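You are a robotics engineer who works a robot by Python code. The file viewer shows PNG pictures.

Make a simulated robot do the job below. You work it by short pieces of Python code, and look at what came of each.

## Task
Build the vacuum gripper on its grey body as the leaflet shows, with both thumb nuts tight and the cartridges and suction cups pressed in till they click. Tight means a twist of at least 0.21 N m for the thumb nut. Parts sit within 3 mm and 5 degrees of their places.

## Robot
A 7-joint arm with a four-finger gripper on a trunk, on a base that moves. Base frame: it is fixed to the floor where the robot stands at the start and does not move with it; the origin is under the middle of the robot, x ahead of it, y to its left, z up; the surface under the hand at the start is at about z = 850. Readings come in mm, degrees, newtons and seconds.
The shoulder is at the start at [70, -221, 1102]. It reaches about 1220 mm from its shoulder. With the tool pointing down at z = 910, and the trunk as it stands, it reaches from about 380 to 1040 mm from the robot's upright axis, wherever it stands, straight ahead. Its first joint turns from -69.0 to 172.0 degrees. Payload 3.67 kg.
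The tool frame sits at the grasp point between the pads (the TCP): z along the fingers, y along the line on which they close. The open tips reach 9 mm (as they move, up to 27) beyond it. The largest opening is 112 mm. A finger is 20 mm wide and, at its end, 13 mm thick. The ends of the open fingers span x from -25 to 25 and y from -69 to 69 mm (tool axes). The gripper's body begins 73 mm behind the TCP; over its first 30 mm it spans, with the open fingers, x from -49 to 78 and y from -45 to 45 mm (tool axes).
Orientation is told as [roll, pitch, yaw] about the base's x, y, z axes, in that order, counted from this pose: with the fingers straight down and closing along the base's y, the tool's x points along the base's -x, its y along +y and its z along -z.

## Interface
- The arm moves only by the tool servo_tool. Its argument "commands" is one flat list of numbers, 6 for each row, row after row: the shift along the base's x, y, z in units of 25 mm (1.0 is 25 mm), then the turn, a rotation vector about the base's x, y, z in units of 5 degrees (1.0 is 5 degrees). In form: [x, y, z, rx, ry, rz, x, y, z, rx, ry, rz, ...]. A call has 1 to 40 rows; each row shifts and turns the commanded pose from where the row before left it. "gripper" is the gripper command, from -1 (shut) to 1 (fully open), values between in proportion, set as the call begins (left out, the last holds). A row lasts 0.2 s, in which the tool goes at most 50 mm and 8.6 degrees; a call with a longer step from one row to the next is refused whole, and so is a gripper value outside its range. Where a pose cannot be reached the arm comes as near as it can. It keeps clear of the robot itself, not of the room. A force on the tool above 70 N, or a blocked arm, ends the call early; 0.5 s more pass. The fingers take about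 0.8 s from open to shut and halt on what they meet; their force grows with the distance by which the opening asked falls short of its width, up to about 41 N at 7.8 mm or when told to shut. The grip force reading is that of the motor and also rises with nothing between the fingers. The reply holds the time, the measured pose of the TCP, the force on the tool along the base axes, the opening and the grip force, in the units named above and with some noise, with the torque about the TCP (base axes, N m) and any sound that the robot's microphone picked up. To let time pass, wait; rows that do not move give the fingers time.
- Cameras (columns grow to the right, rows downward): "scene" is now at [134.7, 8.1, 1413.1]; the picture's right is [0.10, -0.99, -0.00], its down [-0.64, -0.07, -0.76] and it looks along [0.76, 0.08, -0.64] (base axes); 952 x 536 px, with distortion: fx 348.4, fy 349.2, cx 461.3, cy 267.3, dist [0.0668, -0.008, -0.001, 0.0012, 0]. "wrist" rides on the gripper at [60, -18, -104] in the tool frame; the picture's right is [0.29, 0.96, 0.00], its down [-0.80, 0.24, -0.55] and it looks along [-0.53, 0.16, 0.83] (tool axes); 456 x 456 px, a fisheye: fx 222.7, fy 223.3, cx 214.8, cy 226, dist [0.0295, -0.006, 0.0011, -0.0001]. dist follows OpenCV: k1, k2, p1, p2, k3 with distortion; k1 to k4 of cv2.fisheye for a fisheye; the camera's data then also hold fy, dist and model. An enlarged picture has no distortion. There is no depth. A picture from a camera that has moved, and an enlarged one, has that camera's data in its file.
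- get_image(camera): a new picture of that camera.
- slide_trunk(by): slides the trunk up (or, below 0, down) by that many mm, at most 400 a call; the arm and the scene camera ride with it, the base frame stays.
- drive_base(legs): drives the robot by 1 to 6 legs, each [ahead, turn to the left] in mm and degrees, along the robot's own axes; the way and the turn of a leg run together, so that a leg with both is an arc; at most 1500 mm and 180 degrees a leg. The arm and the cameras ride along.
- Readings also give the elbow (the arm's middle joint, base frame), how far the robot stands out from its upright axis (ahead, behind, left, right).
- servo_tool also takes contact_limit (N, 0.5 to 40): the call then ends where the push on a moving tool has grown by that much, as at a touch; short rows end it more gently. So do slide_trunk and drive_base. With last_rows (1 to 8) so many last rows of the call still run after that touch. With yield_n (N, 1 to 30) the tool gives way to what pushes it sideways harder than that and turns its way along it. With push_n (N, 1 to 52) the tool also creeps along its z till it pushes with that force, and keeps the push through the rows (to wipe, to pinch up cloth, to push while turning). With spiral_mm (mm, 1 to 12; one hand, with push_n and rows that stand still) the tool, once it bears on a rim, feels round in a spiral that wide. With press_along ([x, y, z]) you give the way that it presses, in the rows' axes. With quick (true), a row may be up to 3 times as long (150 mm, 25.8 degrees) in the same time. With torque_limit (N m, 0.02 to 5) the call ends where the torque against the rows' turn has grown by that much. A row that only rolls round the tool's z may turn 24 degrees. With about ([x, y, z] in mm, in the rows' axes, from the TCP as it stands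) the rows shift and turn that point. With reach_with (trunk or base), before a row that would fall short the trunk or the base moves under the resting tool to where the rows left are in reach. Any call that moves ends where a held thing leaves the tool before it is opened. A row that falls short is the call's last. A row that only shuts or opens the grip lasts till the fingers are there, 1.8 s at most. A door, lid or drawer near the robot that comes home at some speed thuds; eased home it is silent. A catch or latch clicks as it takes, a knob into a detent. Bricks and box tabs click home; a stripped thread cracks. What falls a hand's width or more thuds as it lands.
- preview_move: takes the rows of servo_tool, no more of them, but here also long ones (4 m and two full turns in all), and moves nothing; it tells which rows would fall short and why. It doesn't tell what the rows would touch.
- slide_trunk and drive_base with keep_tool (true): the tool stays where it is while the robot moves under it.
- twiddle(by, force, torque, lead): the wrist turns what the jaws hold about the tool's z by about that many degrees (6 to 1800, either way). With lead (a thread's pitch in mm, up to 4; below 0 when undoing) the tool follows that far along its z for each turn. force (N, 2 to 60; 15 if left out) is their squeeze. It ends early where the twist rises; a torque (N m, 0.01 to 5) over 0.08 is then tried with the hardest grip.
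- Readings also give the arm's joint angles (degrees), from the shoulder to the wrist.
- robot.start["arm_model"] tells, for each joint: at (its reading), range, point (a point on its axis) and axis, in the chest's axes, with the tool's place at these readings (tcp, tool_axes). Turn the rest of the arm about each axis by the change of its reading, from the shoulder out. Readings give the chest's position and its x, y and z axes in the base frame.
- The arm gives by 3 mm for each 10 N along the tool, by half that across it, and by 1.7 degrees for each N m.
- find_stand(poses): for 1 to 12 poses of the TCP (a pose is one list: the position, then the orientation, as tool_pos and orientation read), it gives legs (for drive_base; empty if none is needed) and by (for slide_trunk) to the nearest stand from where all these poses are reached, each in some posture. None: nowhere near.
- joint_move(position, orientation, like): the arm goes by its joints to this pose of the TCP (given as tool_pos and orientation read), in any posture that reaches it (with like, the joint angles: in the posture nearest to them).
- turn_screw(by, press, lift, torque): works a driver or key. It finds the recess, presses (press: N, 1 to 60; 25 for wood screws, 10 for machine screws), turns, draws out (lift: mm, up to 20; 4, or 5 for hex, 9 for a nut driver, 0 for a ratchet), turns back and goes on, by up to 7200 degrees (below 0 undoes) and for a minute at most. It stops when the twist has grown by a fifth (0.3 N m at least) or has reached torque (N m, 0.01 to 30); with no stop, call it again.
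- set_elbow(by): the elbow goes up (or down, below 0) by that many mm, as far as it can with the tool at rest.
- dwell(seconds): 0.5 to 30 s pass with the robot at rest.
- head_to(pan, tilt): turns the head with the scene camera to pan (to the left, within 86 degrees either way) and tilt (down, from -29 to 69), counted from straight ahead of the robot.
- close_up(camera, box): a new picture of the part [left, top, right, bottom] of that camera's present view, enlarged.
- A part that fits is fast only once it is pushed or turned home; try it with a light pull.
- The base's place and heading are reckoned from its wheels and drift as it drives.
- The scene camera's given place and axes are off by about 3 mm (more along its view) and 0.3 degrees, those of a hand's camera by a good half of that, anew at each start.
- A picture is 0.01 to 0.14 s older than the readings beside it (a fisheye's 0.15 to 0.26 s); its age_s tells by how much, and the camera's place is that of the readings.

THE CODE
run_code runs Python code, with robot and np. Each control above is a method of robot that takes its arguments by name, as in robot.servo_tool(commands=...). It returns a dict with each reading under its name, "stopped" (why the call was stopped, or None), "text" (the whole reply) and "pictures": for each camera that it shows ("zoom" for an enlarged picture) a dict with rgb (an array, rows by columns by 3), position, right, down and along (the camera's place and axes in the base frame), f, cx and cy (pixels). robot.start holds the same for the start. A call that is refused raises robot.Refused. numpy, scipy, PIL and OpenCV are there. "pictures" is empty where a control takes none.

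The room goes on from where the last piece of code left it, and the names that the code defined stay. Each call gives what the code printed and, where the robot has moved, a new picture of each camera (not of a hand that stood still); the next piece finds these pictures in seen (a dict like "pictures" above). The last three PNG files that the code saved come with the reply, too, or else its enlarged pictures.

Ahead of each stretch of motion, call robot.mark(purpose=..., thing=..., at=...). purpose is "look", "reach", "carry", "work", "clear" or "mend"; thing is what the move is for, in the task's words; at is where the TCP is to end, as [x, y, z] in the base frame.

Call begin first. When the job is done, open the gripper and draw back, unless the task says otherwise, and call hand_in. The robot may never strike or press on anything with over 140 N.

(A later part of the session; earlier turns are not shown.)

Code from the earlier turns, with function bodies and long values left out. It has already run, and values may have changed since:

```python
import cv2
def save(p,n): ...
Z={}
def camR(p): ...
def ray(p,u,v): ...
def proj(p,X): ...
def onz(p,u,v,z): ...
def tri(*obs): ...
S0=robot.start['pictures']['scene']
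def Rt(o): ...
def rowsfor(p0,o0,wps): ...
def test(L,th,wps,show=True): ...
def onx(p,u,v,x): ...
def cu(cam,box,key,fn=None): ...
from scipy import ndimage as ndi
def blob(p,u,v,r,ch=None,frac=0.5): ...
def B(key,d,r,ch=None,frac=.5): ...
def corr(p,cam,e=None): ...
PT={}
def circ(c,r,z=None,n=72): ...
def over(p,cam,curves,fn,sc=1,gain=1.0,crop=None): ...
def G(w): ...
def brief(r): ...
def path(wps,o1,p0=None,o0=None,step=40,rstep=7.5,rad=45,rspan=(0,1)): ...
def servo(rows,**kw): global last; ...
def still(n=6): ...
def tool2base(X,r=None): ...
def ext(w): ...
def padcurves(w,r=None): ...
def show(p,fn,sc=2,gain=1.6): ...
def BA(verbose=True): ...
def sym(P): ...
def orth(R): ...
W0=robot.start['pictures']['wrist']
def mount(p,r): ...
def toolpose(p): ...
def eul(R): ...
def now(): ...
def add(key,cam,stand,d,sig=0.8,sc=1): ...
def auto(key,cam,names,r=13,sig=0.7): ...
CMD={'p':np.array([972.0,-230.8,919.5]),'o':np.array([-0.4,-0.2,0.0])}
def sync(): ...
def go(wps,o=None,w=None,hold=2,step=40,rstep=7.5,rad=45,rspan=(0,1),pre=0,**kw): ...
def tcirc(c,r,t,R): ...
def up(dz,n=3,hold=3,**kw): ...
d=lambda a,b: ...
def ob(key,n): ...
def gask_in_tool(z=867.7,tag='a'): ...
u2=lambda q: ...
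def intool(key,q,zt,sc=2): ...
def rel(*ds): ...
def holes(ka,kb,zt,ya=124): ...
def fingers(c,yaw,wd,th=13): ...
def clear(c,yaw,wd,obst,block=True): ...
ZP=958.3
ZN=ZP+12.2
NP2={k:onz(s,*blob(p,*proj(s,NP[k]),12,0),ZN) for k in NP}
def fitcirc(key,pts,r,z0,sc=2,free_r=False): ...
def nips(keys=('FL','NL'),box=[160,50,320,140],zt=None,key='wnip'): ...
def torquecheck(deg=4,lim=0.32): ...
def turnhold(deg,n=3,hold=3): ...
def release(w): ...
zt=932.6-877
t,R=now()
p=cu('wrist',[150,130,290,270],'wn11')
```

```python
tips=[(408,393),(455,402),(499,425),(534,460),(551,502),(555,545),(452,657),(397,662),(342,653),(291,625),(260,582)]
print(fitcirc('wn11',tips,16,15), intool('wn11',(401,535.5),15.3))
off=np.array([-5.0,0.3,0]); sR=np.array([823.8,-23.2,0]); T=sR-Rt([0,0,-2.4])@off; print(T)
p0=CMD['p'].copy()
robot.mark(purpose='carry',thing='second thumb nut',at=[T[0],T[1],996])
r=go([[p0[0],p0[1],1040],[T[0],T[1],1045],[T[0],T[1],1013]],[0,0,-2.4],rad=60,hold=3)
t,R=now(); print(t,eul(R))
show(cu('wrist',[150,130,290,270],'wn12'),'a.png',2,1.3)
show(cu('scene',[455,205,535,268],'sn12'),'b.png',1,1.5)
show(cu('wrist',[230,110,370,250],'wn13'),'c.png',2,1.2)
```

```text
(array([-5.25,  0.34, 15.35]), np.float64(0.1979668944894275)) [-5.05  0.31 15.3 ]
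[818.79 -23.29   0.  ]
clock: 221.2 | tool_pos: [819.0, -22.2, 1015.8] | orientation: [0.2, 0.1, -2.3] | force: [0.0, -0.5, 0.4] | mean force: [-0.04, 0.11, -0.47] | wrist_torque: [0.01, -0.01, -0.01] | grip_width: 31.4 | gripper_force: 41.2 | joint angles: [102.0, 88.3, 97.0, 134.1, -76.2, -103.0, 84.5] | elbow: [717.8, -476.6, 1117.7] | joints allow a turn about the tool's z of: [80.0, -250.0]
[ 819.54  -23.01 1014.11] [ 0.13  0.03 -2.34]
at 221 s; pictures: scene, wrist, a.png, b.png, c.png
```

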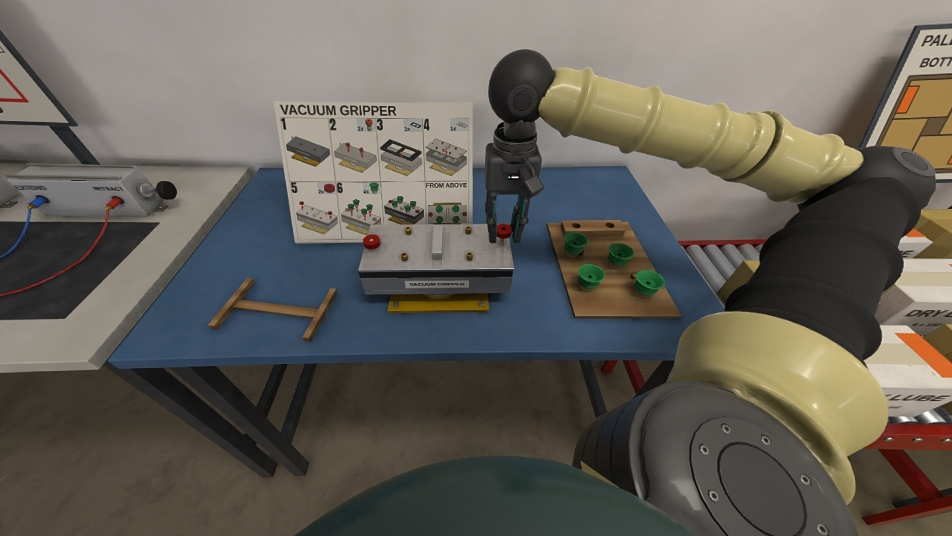

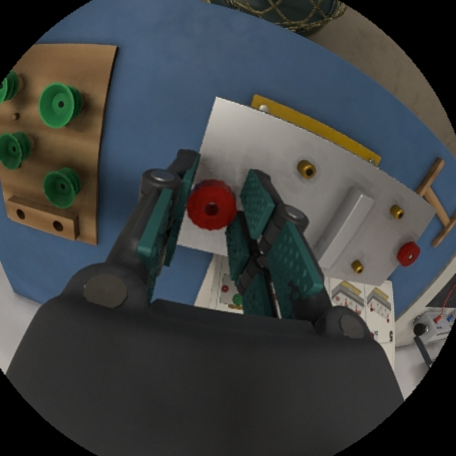

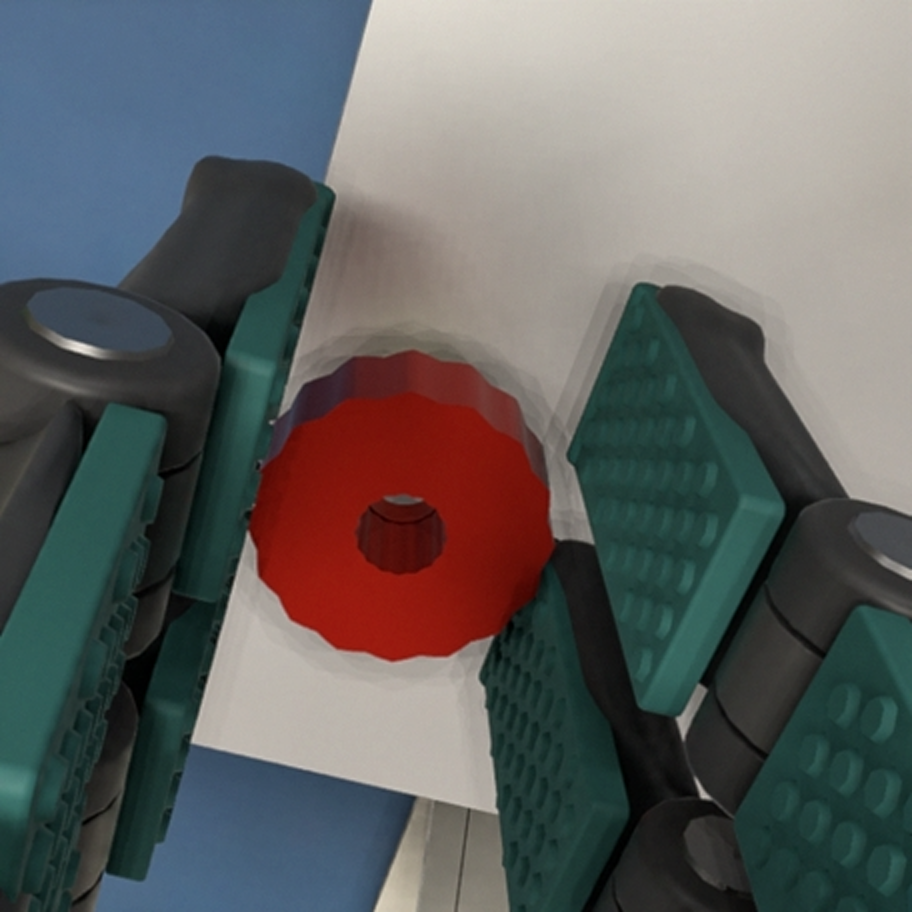

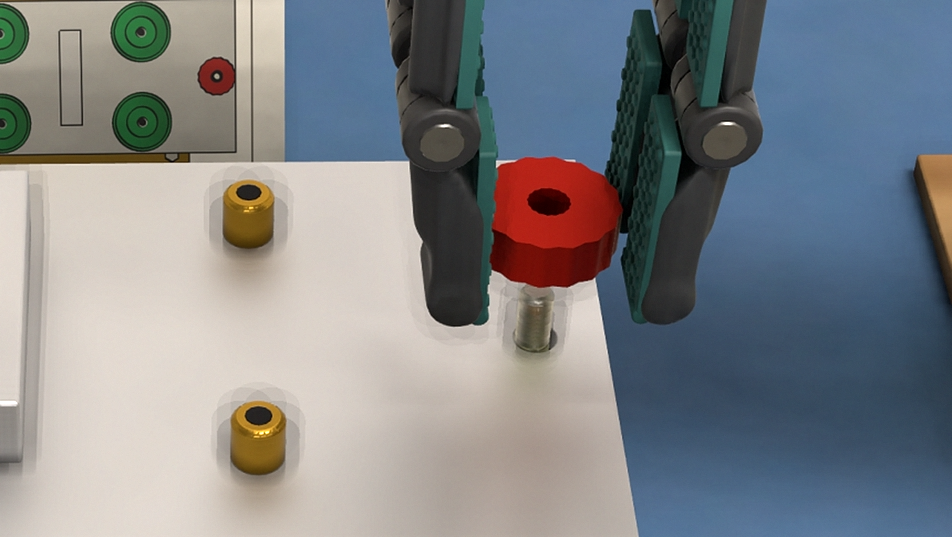

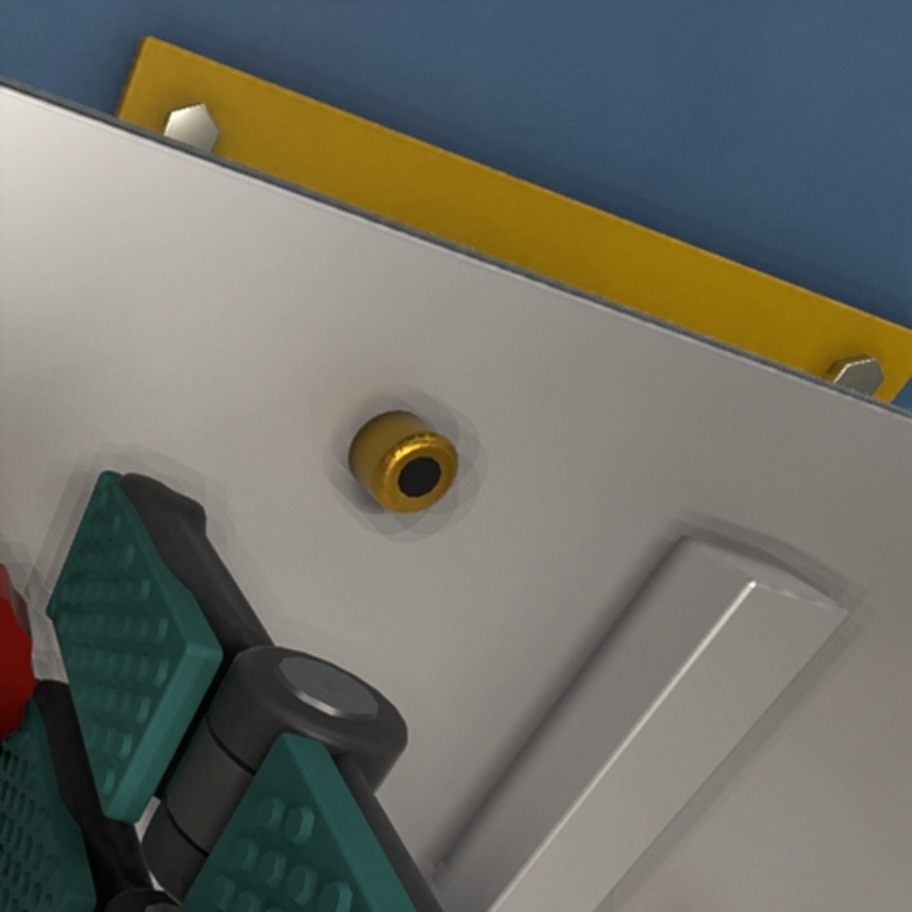

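```python
zt=1015.0
s=corr(Z['sn12'],'s'); nb=onz(s,549,202,zt-15.3); nr=onz(s,258,415,ZN); fr=onz(s,249,191,ZN)
print('scene nut',nb,'NR',nr,'FR',fr,'stud',np.array([823.76,-23.39,974])+(nr+fr-NP2['NR']-NP2['FR'])/2, onz(s,534,342,ZP))
t,R=now(); X=intool('wn13',(419,477),zt-ZN); print('NR in tool',X,'stud in tool',X+R.T@(np.array([823.76,-23.39,ZN])-NP2['NR']))
```

```text
scene nut [822.55 -23.77 999.7 ] NR [790.24  41.24 970.5 ] FR [866.52  37.53 970.5 ] stud [823.92 -23.52 974.  ] [823.73 -24.11 958.3 ]
NR in tool [30.99 64.72 44.5 ] stud in tool [-5.17  1.49 44.34]
at 221 s; pictures: none, as the robot has not moved
```

```python
r=go(rel([0.3,0.5,-2],[0.3,0.5,-24]),step=3,rad=1,hold=0,contact_limit=4)
show(cu('wrist',[150,130,290,270],'wn12'),'a.png',2,1.3)
show(cu('scene',[455,205,535,268],'sn12'),'b.png',1,1.5)
show(cu('wrist',[230,110,370,250],'wn13'),'c.png',2,1.2)
```

```text
clock: 223.1 | tool_pos: [819.1, -22.6, 1004.4] | orientation: [0.1, 0.0, -2.3] | force: [-0.1, -2.2, -0.5] | wrist_torque: [-0.07, -0.05, -0.02] | grip_width: 31.4 | gripper_force: 40.7 | joint angles: [101.5, 88.4, 96.0, 134.5, -77.3, -102.1, 84.5] | elbow: [717.0, -480.4, 1117.5] | joints allow a turn about the tool's z of: [80.0, -250.0] | stopped in row 7: the force on the tool changed by as much as was asked; the commanded pose now lies on the row's line, as far along as the tool got
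STOPPED stopped in row 7: the force on the tool changed by as much as was asked; the commanded pose now lies on the row's line, as far along as the tool got
sync [ 819.67  -23.66 1004.12] [ 0.06 -0.1  -2.36]
at 223 s; pictures: scene, wrist, a.png, b.png, c.png
```

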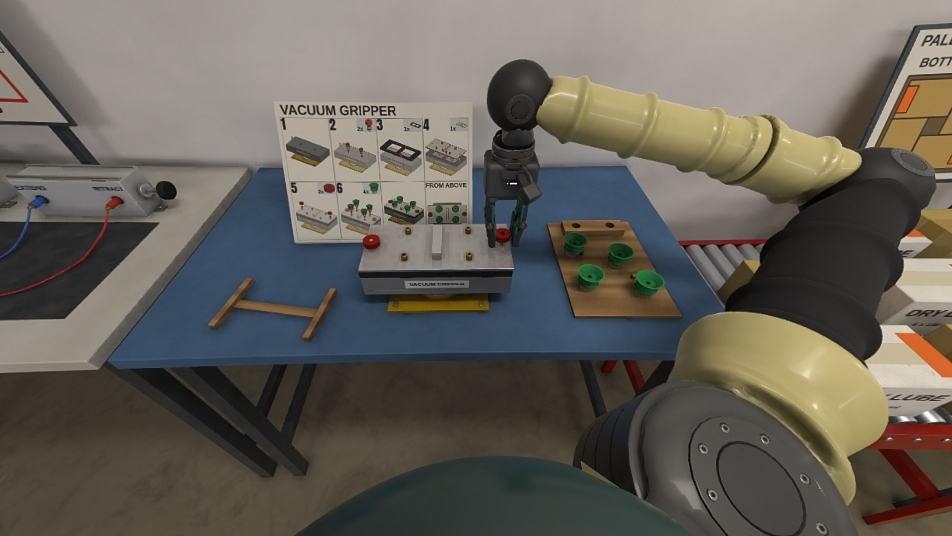

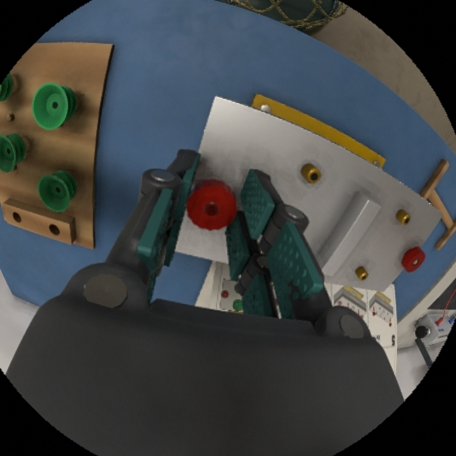

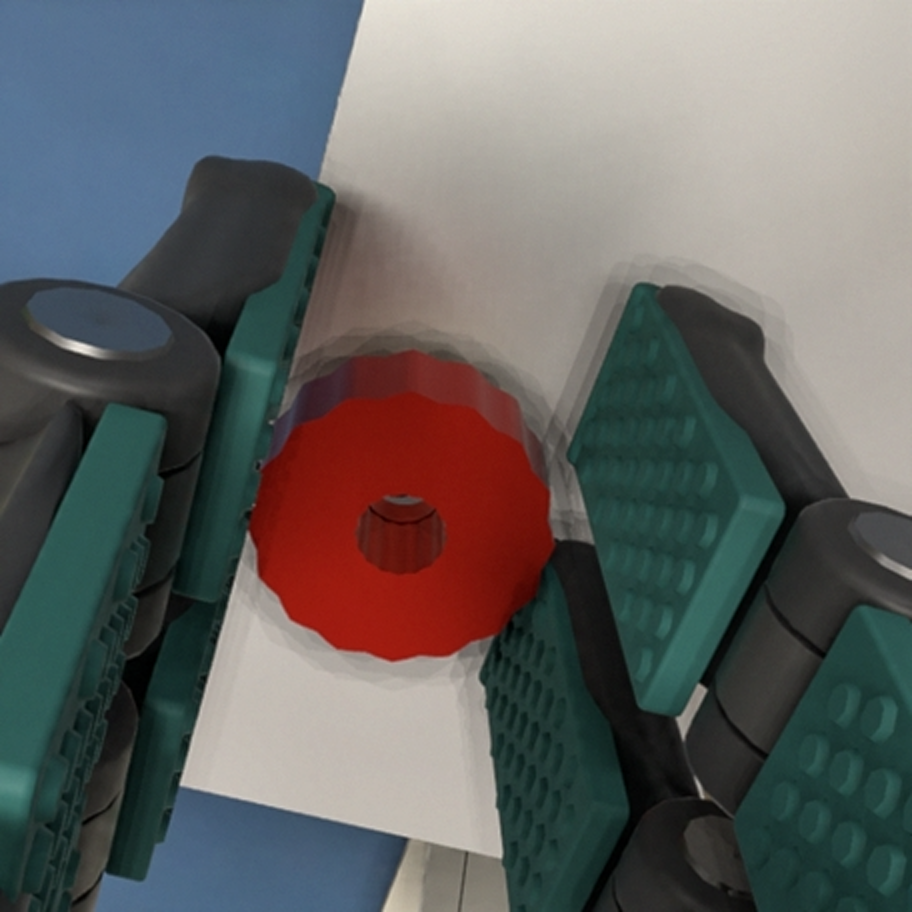

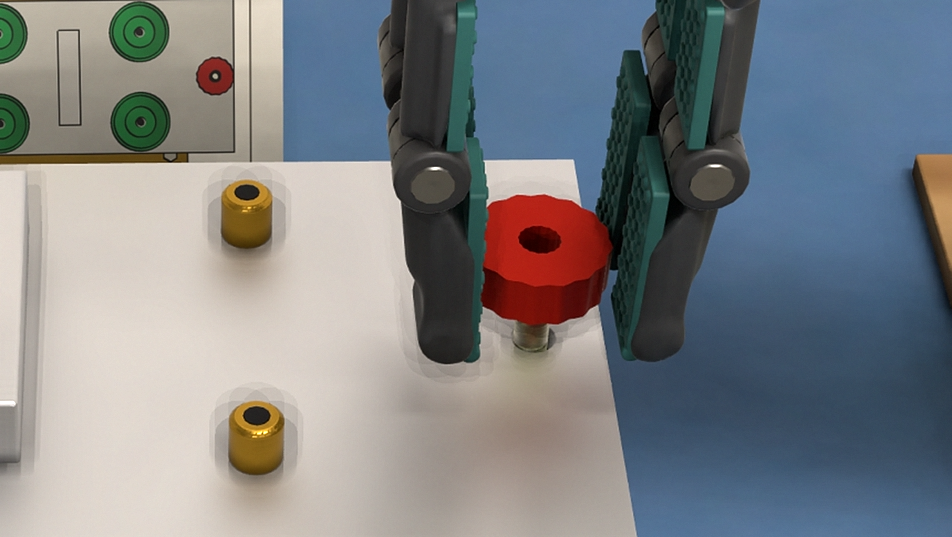

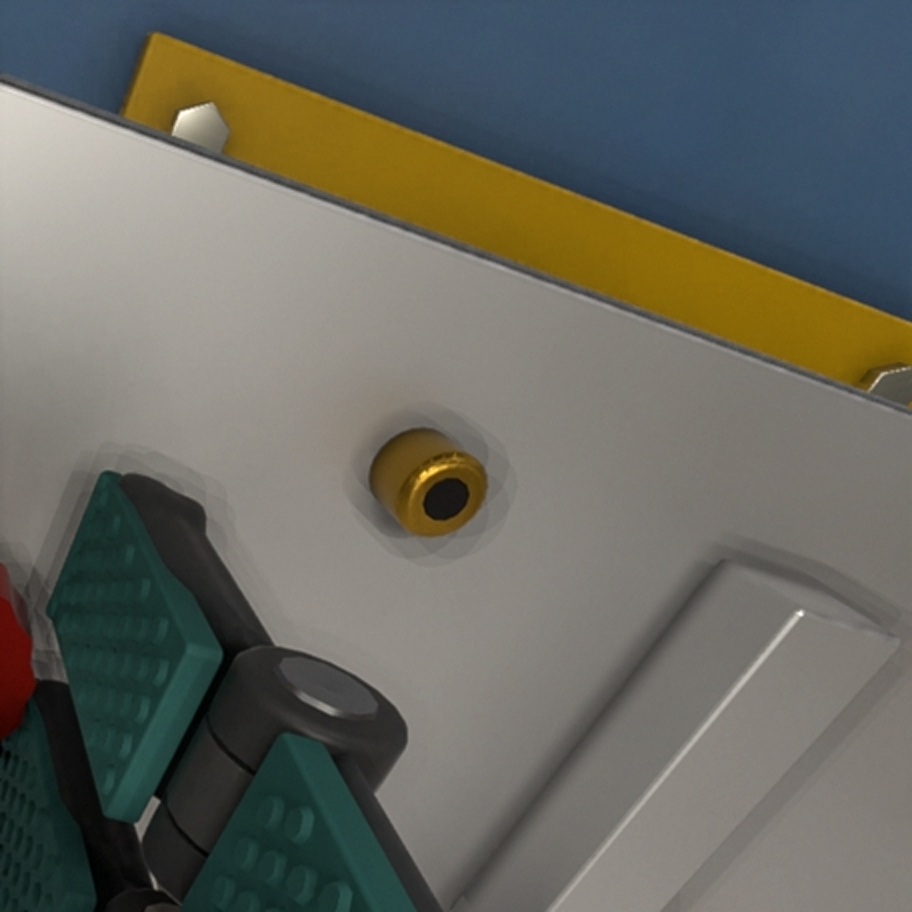

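```python
robot.mark(purpose='work',thing='second thumb nut',at=[819.3,-23.5,995])
rows=np.zeros((12,6)); rows[0,1]=-0.6/25
r=servo(rows,push_n=5); sync()
show(cu('wrist',[150,130,290,270],'wn12'),'a.png',2,1.3)
```

```text
clock: 225.7 | tool_pos: [820.7, -22.3, 995.8] | orientation: [0.1, 0.0, -2.3] | force: [3.6, -2.2, 3.1] | mean force: [1.65, -2.0, 2.17] | wrist_torque: [-0.13, -0.06, 0.02] | grip_width: 31.4 | gripper_force: 41.3 | joint angles: [101.1, 88.7, 95.2, 134.7, -78.2, -101.3, 84.3] | elbow: [716.0, -479.7, 1116.3] | joints allow a turn about the tool's z of: [80.0, -250.0]
sync [819.57 -23.73 996.01] [ 0.06 -0.09 -2.42]
at 226 s; pictures: scene, wrist, a.png
```

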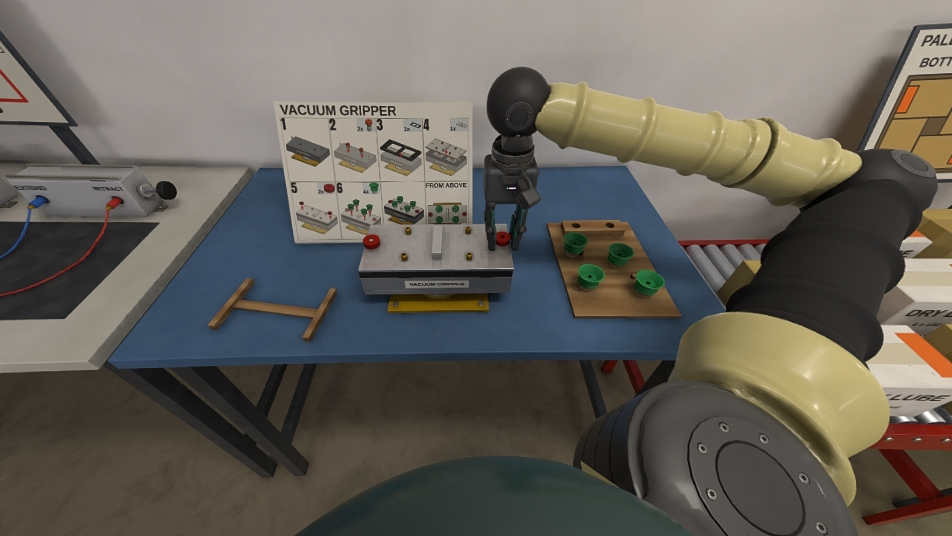

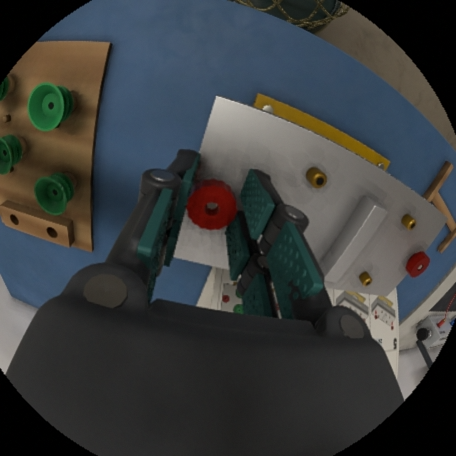

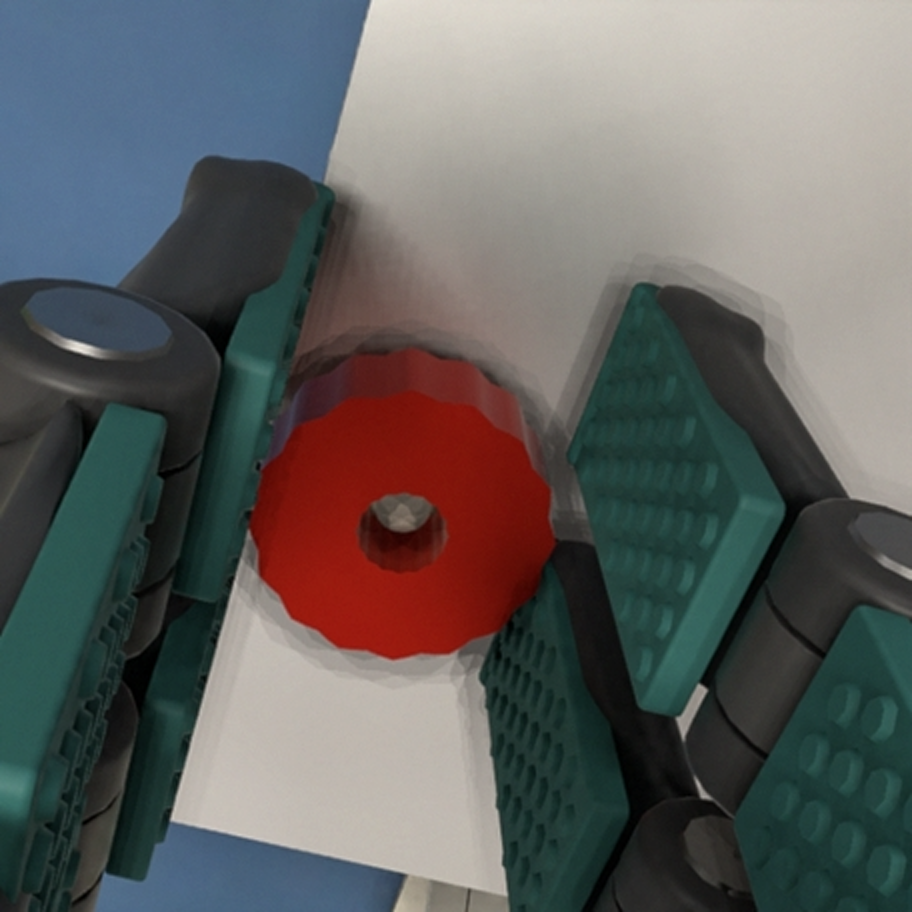

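```python
t,R=now(); ab=R@np.array([-4.9,0.4,0])
rows=np.zeros((5,6)); rows[1:3,:2]=ab[:2]/2/25
r=servo(rows,gripper=G(39)); sync()
show(cu('wrist',[150,130,290,270],'wn14'),'a.png',2,1.3)
p=Z['wn14']; im=p['rgb'].astype(float)
def nutfit(key):
    im=Z[key]['rgb'].astype(float); m=(im[...,0]>2.2*im[...,1]+10)&(im[...,0]>35)
    lab,_=ndi.label(ndi.binary_opening(m,iterations=2)); cnt=np.bincount(lab.ravel()); cnt[0]=0; m=ndi.binary_fill_holes(lab==cnt.argmax())
    cs=max(cv2.findContours(m.astype(np.uint8),cv2.RETR_EXTERNAL,cv2.CHAIN_APPROX_NONE)[0],key=len)[:,0].astype(float)
    cy=cs[:,1].mean(); pts=cs[cs[:,1]>cy+12][::4]
    return fitcirc(key,pts,15.75,15,sc=1)
print(nutfit('wn14'),nutfit('wn11'),nutfit('wn7'),nutfit('wn8'))
```

```text
clock: 227.9 | tool_pos: [824.2, -22.6, 995.1] | orientation: [0.0, 0.0, -2.4] | force: [-0.6, -0.4, 0.0] | mean force: [0.27, 0.24, -0.16] | wrist_torque: [0.02, 0.02, -0.02] | grip_width: 39.3 | gripper_force: 0.0 | joint angles: [101.0, 88.6, 94.9, 134.2, -78.5, -101.2, 83.8] | elbow: [716.0, -479.7, 1116.3] | joints allow a turn about the tool's z of: [80.0, -250.0]
sync [823.6  -24.23 993.45] [-0.03 -0.06 -2.37]
(array([-1.11,  0.07, 15.57]), np.float64(0.4222172893865661)) (array([-5.98,  0.5 , 16.5 ]), np.float64(0.5723563344654217)) (array([ 0.11,  0.45, 17.54]), np.float64(0.5150693307734109)) (array([-1.91,  0.02, 15.23]), np.float64(0.43153223389293416))
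at 228 s; pictures: scene, wrist, a.png
```

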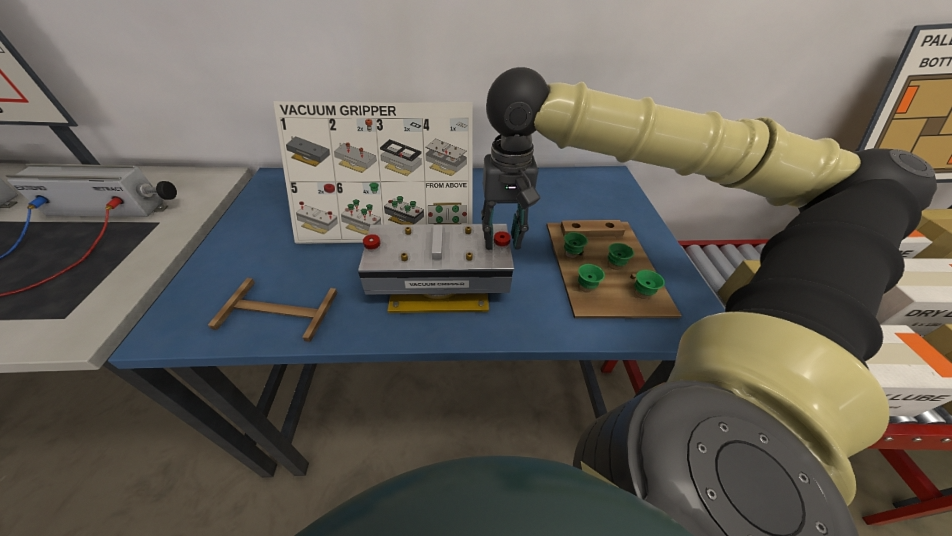

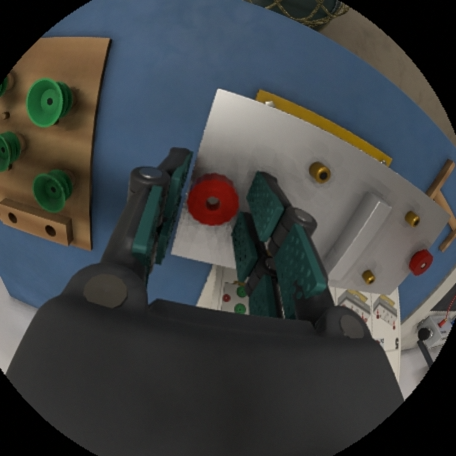

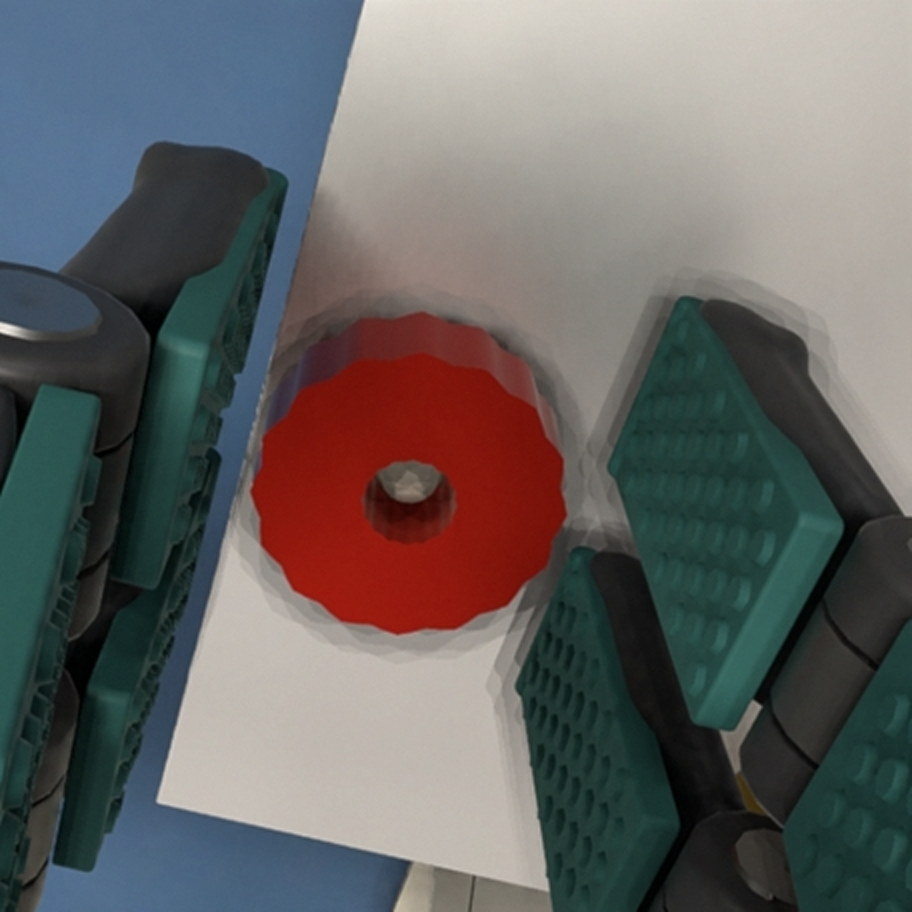

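```python
r=last=robot.twiddle(by=1700,force=15,torque=0.33,lead=1.15); brief(r); sync()
show(cu('wrist',[150,130,290,270],'wn15'),'a.png',2,1.3)
show(cu('scene',[455,205,535,268],'sn15'),'b.png',1,1.5)
print(nutfit('wn15'))
```

```text
clock: 291.9 | tool_pos: [823.3, -22.3, 992.4] | orientation: [0.7, 0.1, -62.9] | force: [-0.1, -0.5, -0.5] | mean force: [-0.79, 0.01, -0.19] | wrist_torque: [-0.03, 0.01, 0.0] | grip_width: 44.6 | gripper_force: 0.0 | joint angles: [146.3, 88.6, 49.1, 134.5, -78.9, -99.6, 143.9] | elbow: [713.9, -484.0, 1123.7] | fingers rolled: 1140.0 | strokes: 7
sync [823.9  -22.99 992.65] [  0.63   0.05 -62.73]
(array([-1.29,  0.47, 19.1 ]), np.float64(0.4673209331573318))
at 292 s; pictures: scene, wrist, a.png, b.png
```

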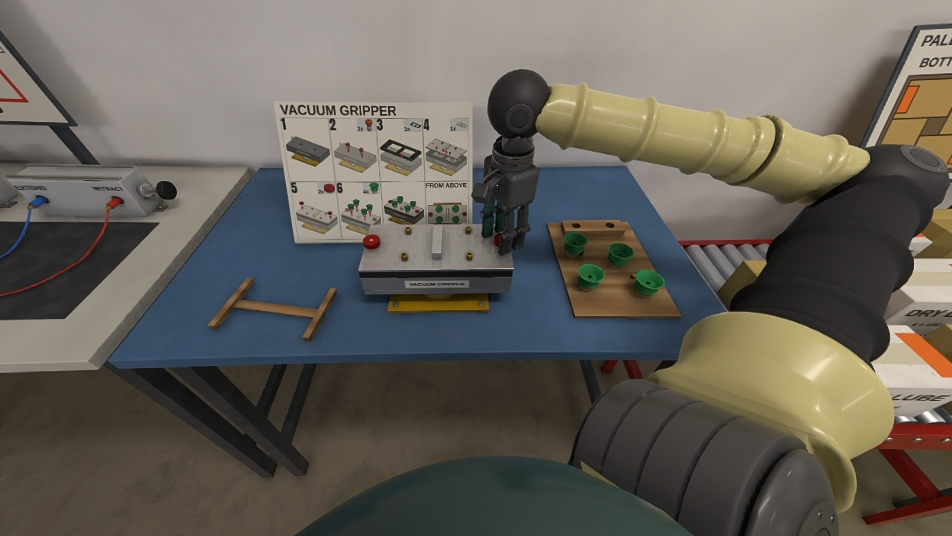

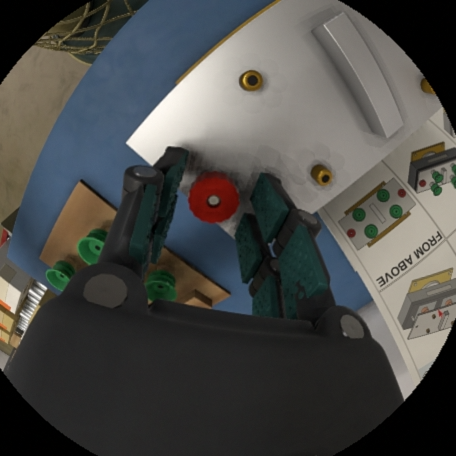

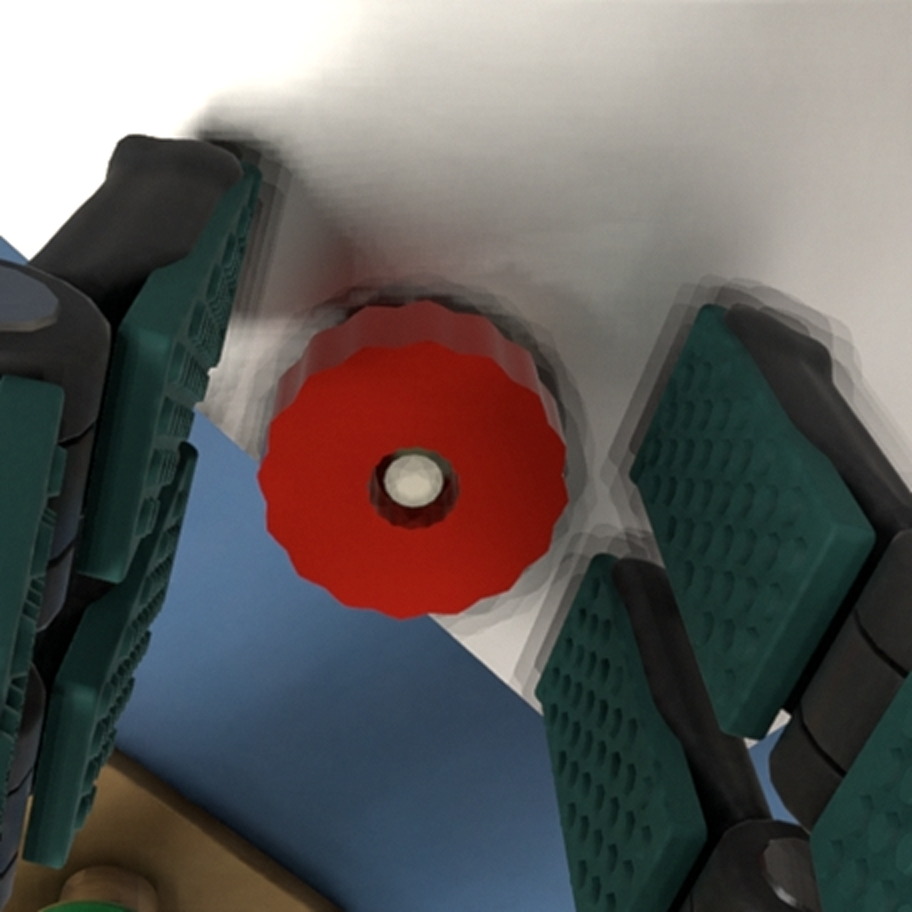

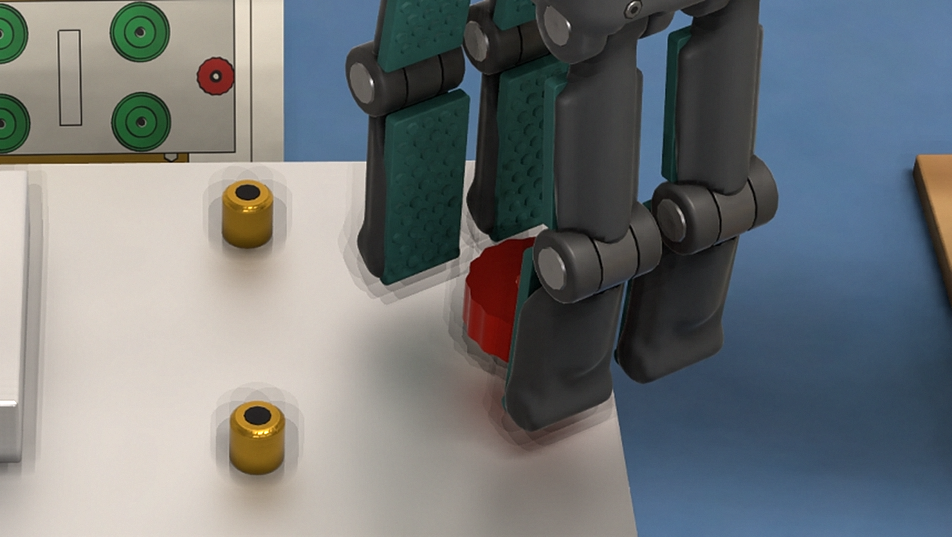

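```python
up(-2.5,n=1,hold=1)
r=last=robot.twiddle(by=900,force=15,torque=0.33,lead=1.1); brief(r); sync()
show(cu('wrist',[150,130,290,270],'wn15'),'a.png',2,1.3)
show(cu('scene',[455,205,535,268],'sn15'),'b.png',1,1.5)
print(nutfit('wn15'))
```

```text
clock: 292.4 | tool_pos: [825.9, -22.8, 989.9] | orientation: [0.7, 0.1, -62.9] | force: [-0.5, 0.2, -1.1] | wrist_torque: [0.0, -0.01, 0.0] | grip_width: 44.6 | gripper_force: 0.1 | joint angles: [146.1, 88.8, 48.9, 134.6, -79.2, -99.5, 143.7] | elbow: [710.9, -485.9, 1123.5] | joints allow a turn about the tool's z of: [20.0, -310.0]
clock: 322.8 | tool_pos: [823.0, -23.3, 989.6] | orientation: [-0.3, -1.0, 26.4] | force: [-0.3, 0.9, 0.6] | mean force: [0.36, 0.15, 0.22] | wrist_torque: [0.06, 0.02, 0.02] | grip_width: 44.0 | gripper_force: 0.1 | joint angles: [150.6, 88.6, 44.3, 134.9, -79.5, -99.3, 54.9] | elbow: [712.9, -486.3, 1127.1] | fingers rolled: 311.0 | strokes: 4 | stopped: the twist at the wrist rose to the torque asked for
sync [824.13 -23.39 989.5 ] [-0.32 -0.95 26.43]
(array([-1.49,  0.55, 16.48]), np.float64(0.4326017843232428))
at 323 s; pictures: scene, wrist, a.png, b.png
```

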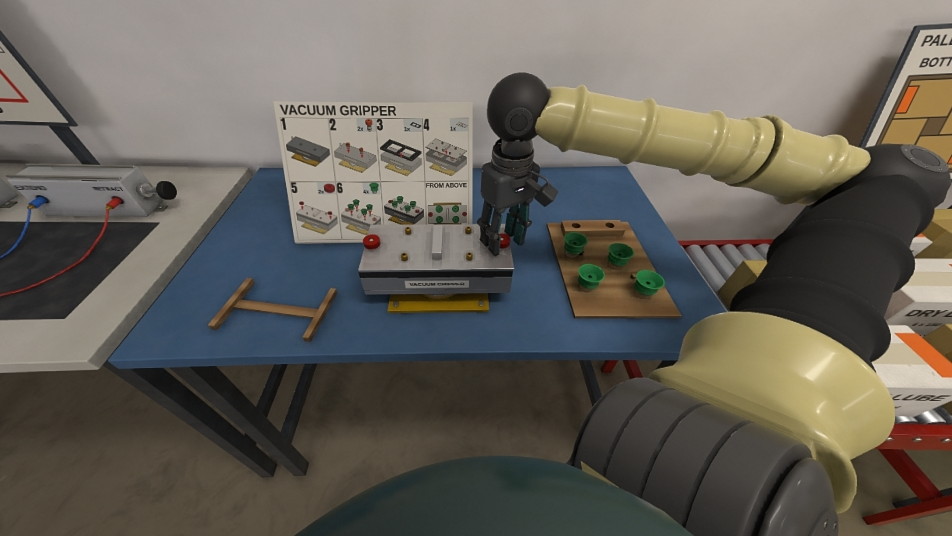

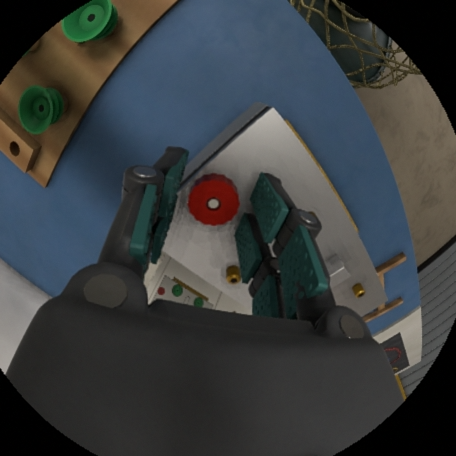

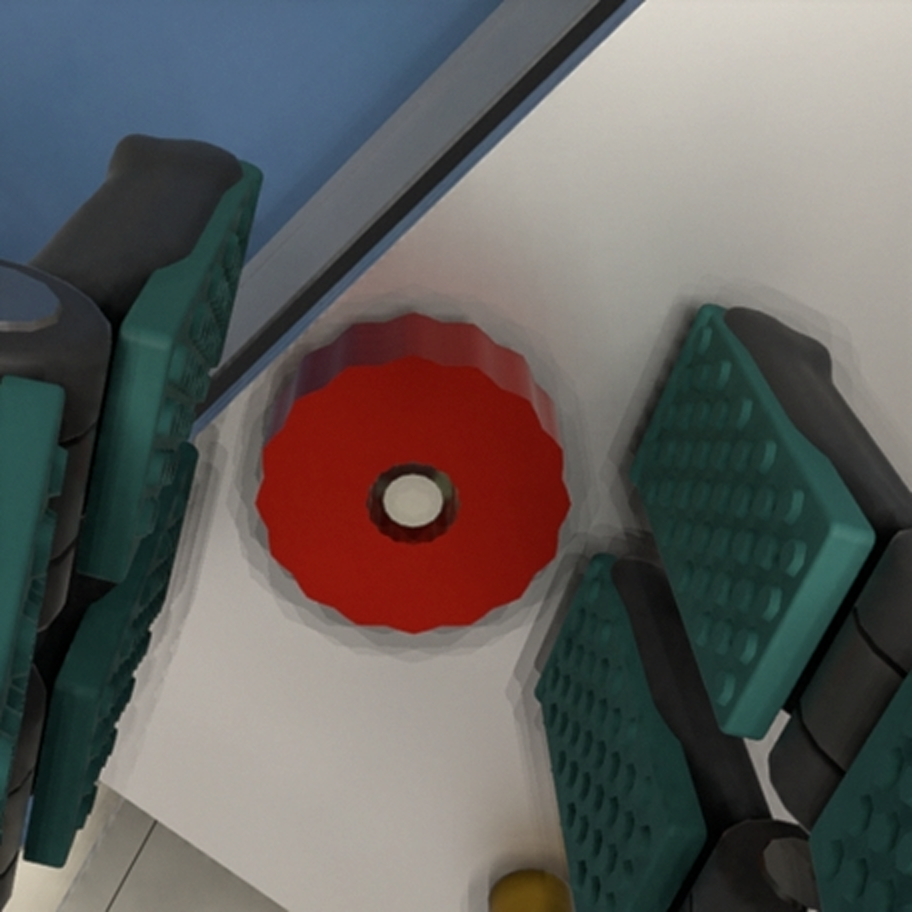

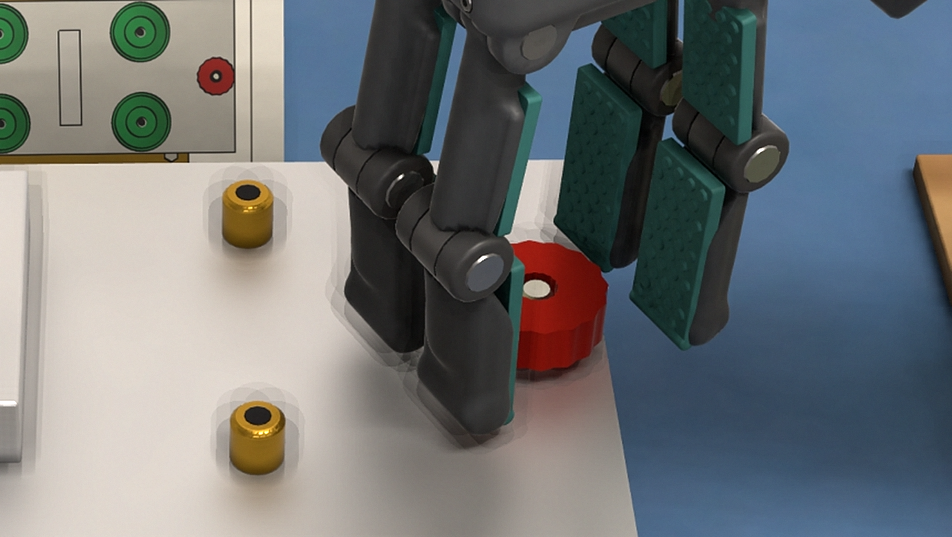

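```python
servo(np.zeros((2,6)),gripper=-1)
r=turnhold(2.5)
```

```text
clock: 323.6 | tool_pos: [823.2, -23.3, 989.3] | orientation: [-0.3, -1.0, 26.2] | force: [1.6, -2.0, 2.3] | mean force: [0.22, -0.06, 0.73] | wrist_torque: [-0.03, 0.09, 0.0] | grip_width: 29.2 | gripper_force: 40.7 | joint angles: [150.6, 88.6, 44.3, 134.9, -79.5, -99.2, 55.0] | elbow: [712.9, -486.3, 1127.1] | joints allow a turn about the tool's z of: [110.0, -220.0]
clock: 324.9 | tool_pos: [823.3, -23.3, 989.3] | orientation: [-0.1, -0.9, 24.5] | force: [-1.6, 2.0, 1.0] | mean force: [-1.37, 2.53, 0.36] | wrist_torque: [-0.1, -0.09, 0.33] | grip_width: 29.2 | gripper_force: 41.5 | joint angles: [150.6, 88.6, 44.2, 134.8, -79.3, -99.3, 56.8] | elbow: [712.0, -485.6, 1123.4] | joints allow a turn about the tool's z of: [110.0, -230.0]
at 325 s; pictures: scene, wrist
```

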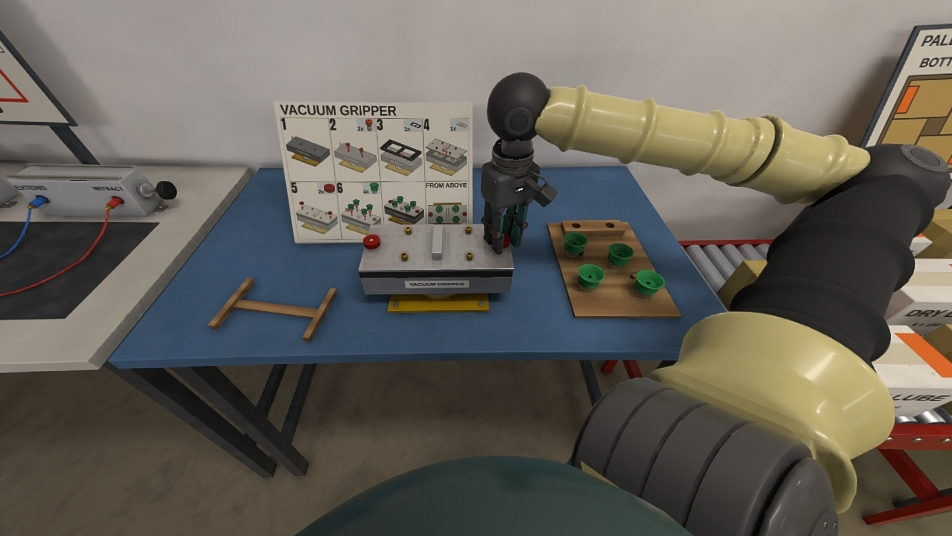

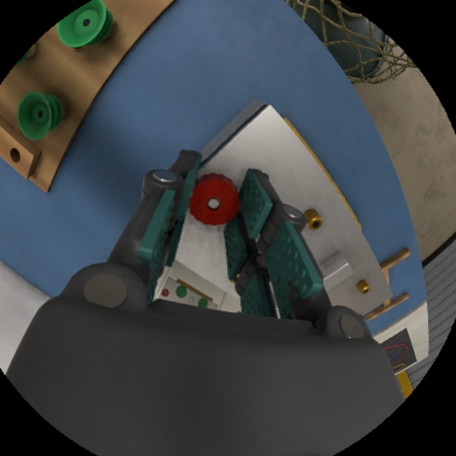

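```python
def cups_now(names):
    p=cu('scene',[555,222,675,305],'cupsS'); s=corr(p,'s'); im=p['rgb'].astype(float)
    for n in names:
        q=proj(s,PT[n]); b_=blob(p,*q,16,1); print(n,onz(s,*b_,PT[n][2])-PT[n])
cups_now(['cupFL','cupM','cupNL','cupNR'])
robot.mark(purpose='clear',thing='second thumb nut',at=[823.3,-23.3,1030])
release(44)
def cup_in_tool(n=None,zt=None,key='wcup'):
    p=cu('wrist',[130,120,310,300],key); t,R=now()
    zt=t[2]-894.6 if zt is None else zt
    q=proj(corr(p,'w'),t+R@[0,0,zt]); g=ndi.gaussian_filter(p['rgb'][...,1].astype(float),4)
    y0,x0=int(q[1])-30,int(q[0])-30; sub=g[y0:y0+61,x0:x0+61]; iy,ix=np.unravel_index(sub.argmin(),sub.shape)
    b_=blob(p,x0+ix,y0+iy,27,1); X=intool(key,b_,zt,1); print('cup in tool',X,b_); return X
c=PT['cupFL']; p0=CMD['p'].copy()
robot.mark(purpose='reach',thing='suction cup',at=[c[0],c[1],911.5])
go([[p0[0],p0[1],1030],[c[0],c[1],1020],[c[0],c[1],942]],[0,0,-2.6],w=64,rad=35,rspan=(0.1,0.9),hold=3)
X=cup_in_tool(); show(Z['wcup'],'a.png',2,1.3)
```

```text
cupFL [0.08 0.08 0.  ]
cupM [0.13 0.37 0.  ]
cupNL [ 0.37 -0.11  0.  ]
cupNR [0.39 0.17 0.  ]
clock: 325.6 | tool_pos: [823.5, -23.3, 989.5] | orientation: [-0.2, -0.9, 23.8] | force: [-0.9, 0.8, -0.2] | mean force: [-0.6, 0.69, -0.48] | wrist_torque: [-0.01, -0.01, -0.02] | grip_width: 44.0 | gripper_force: 0.0 | joint angles: [150.6, 88.5, 44.2, 134.7, -79.3, -99.2, 57.3] | elbow: [711.5, -484.8, 1125.4] | joints allow a turn about the tool's z of: [110.0, -230.0]
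clock: 328.4 | tool_pos: [891.4, -200.9, 941.2] | orientation: [-0.5, 0.1, -2.7] | force: [-0.1, -0.1, -0.3] | mean force: [-0.05, 0.05, -0.05] | wrist_torque: [0.01, 0.0, -0.02] | grip_width: 63.9 | gripper_force: 0.1 | joint angles: [125.8, 107.5, 69.4, 125.4, -90.6, -107.5, 57.0] | elbow: [595.4, -548.9, 1023.2] | joints allow a turn about the tool's z of: [110.0, -230.0]
cup in tool [-0.13  0.73 46.75] (212.50786996175344, 175.7179317446308)
at 328 s; pictures: scene, wrist, a.png
```

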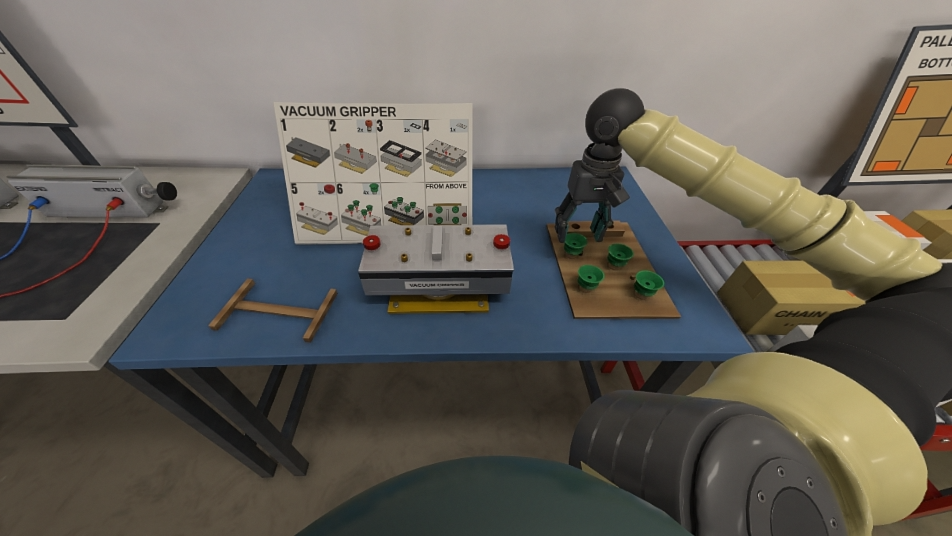

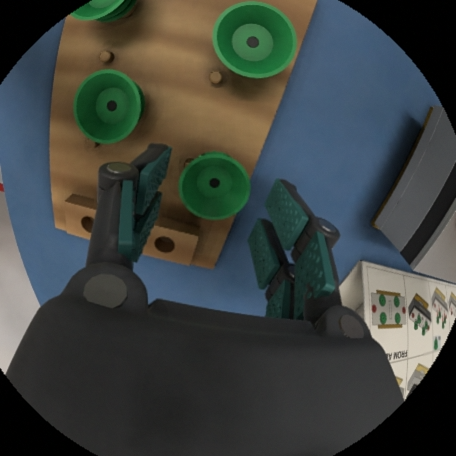

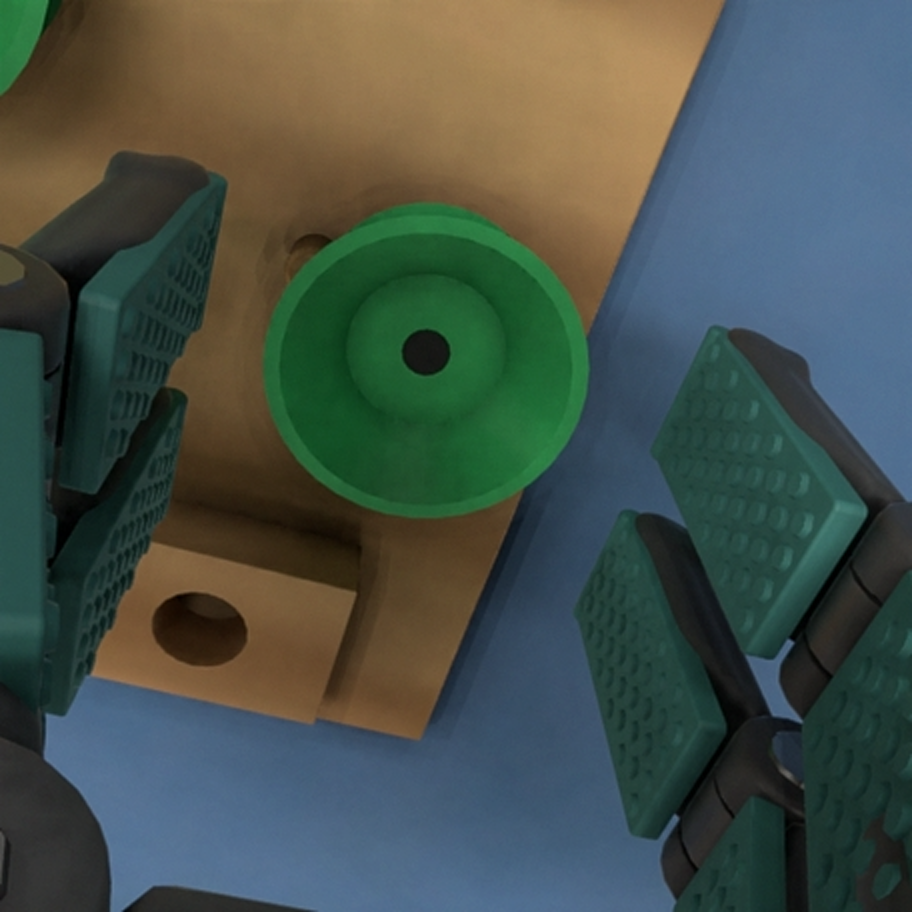

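```python
s0=corr(S0,'s'); s1=corr(seen['scene'],'s'); w0=corr(W0,'w')
print('box corner',tri((s0,768,322),(w0,121,58)),tri((s0,731,268),(w0,118,119)),[onz(s0,*q,780) for q in [(768,322),(808,364),(927,380)]])
r=go(rel([0.1,0.4,-30]),[0.35,0,-2.6],step=14,hold=2)
X=cup_in_tool(); show(Z['wcup'],'a.png',2,1.3)
```

```text
box corner (array([ 586.52, -484.74,  951.34]), array([21.62, 21.62])) (array([ 689.81, -460.21,  977.85]), array([19.49, 19.49])) [array([ 756.01, -632.34,  780.  ]), array([ 646.7, -646.4,  780. ]), array([ 635.09, -834.52,  780.  ])]
clock: 329.6 | tool_pos: [891.7, -199.7, 912.0] | orientation: [0.2, 0.0, -2.6] | force: [1.1, -0.6, 0.1] | mean force: [-0.11, 0.07, -0.17] | wrist_torque: [-0.04, 0.0, -0.03] | grip_width: 63.9 | gripper_force: 0.0 | joint angles: [124.5, 108.5, 67.0, 125.7, -92.6, -104.0, 56.4] | elbow: [585.7, -553.3, 1017.0] | joints allow a turn about the tool's z of: [110.0, -220.0]
cup in tool [-0.65 -0.5  17.17] (207.74321181306794, 218.30719926438772)
at 330 s; pictures: scene, wrist, a.png
```

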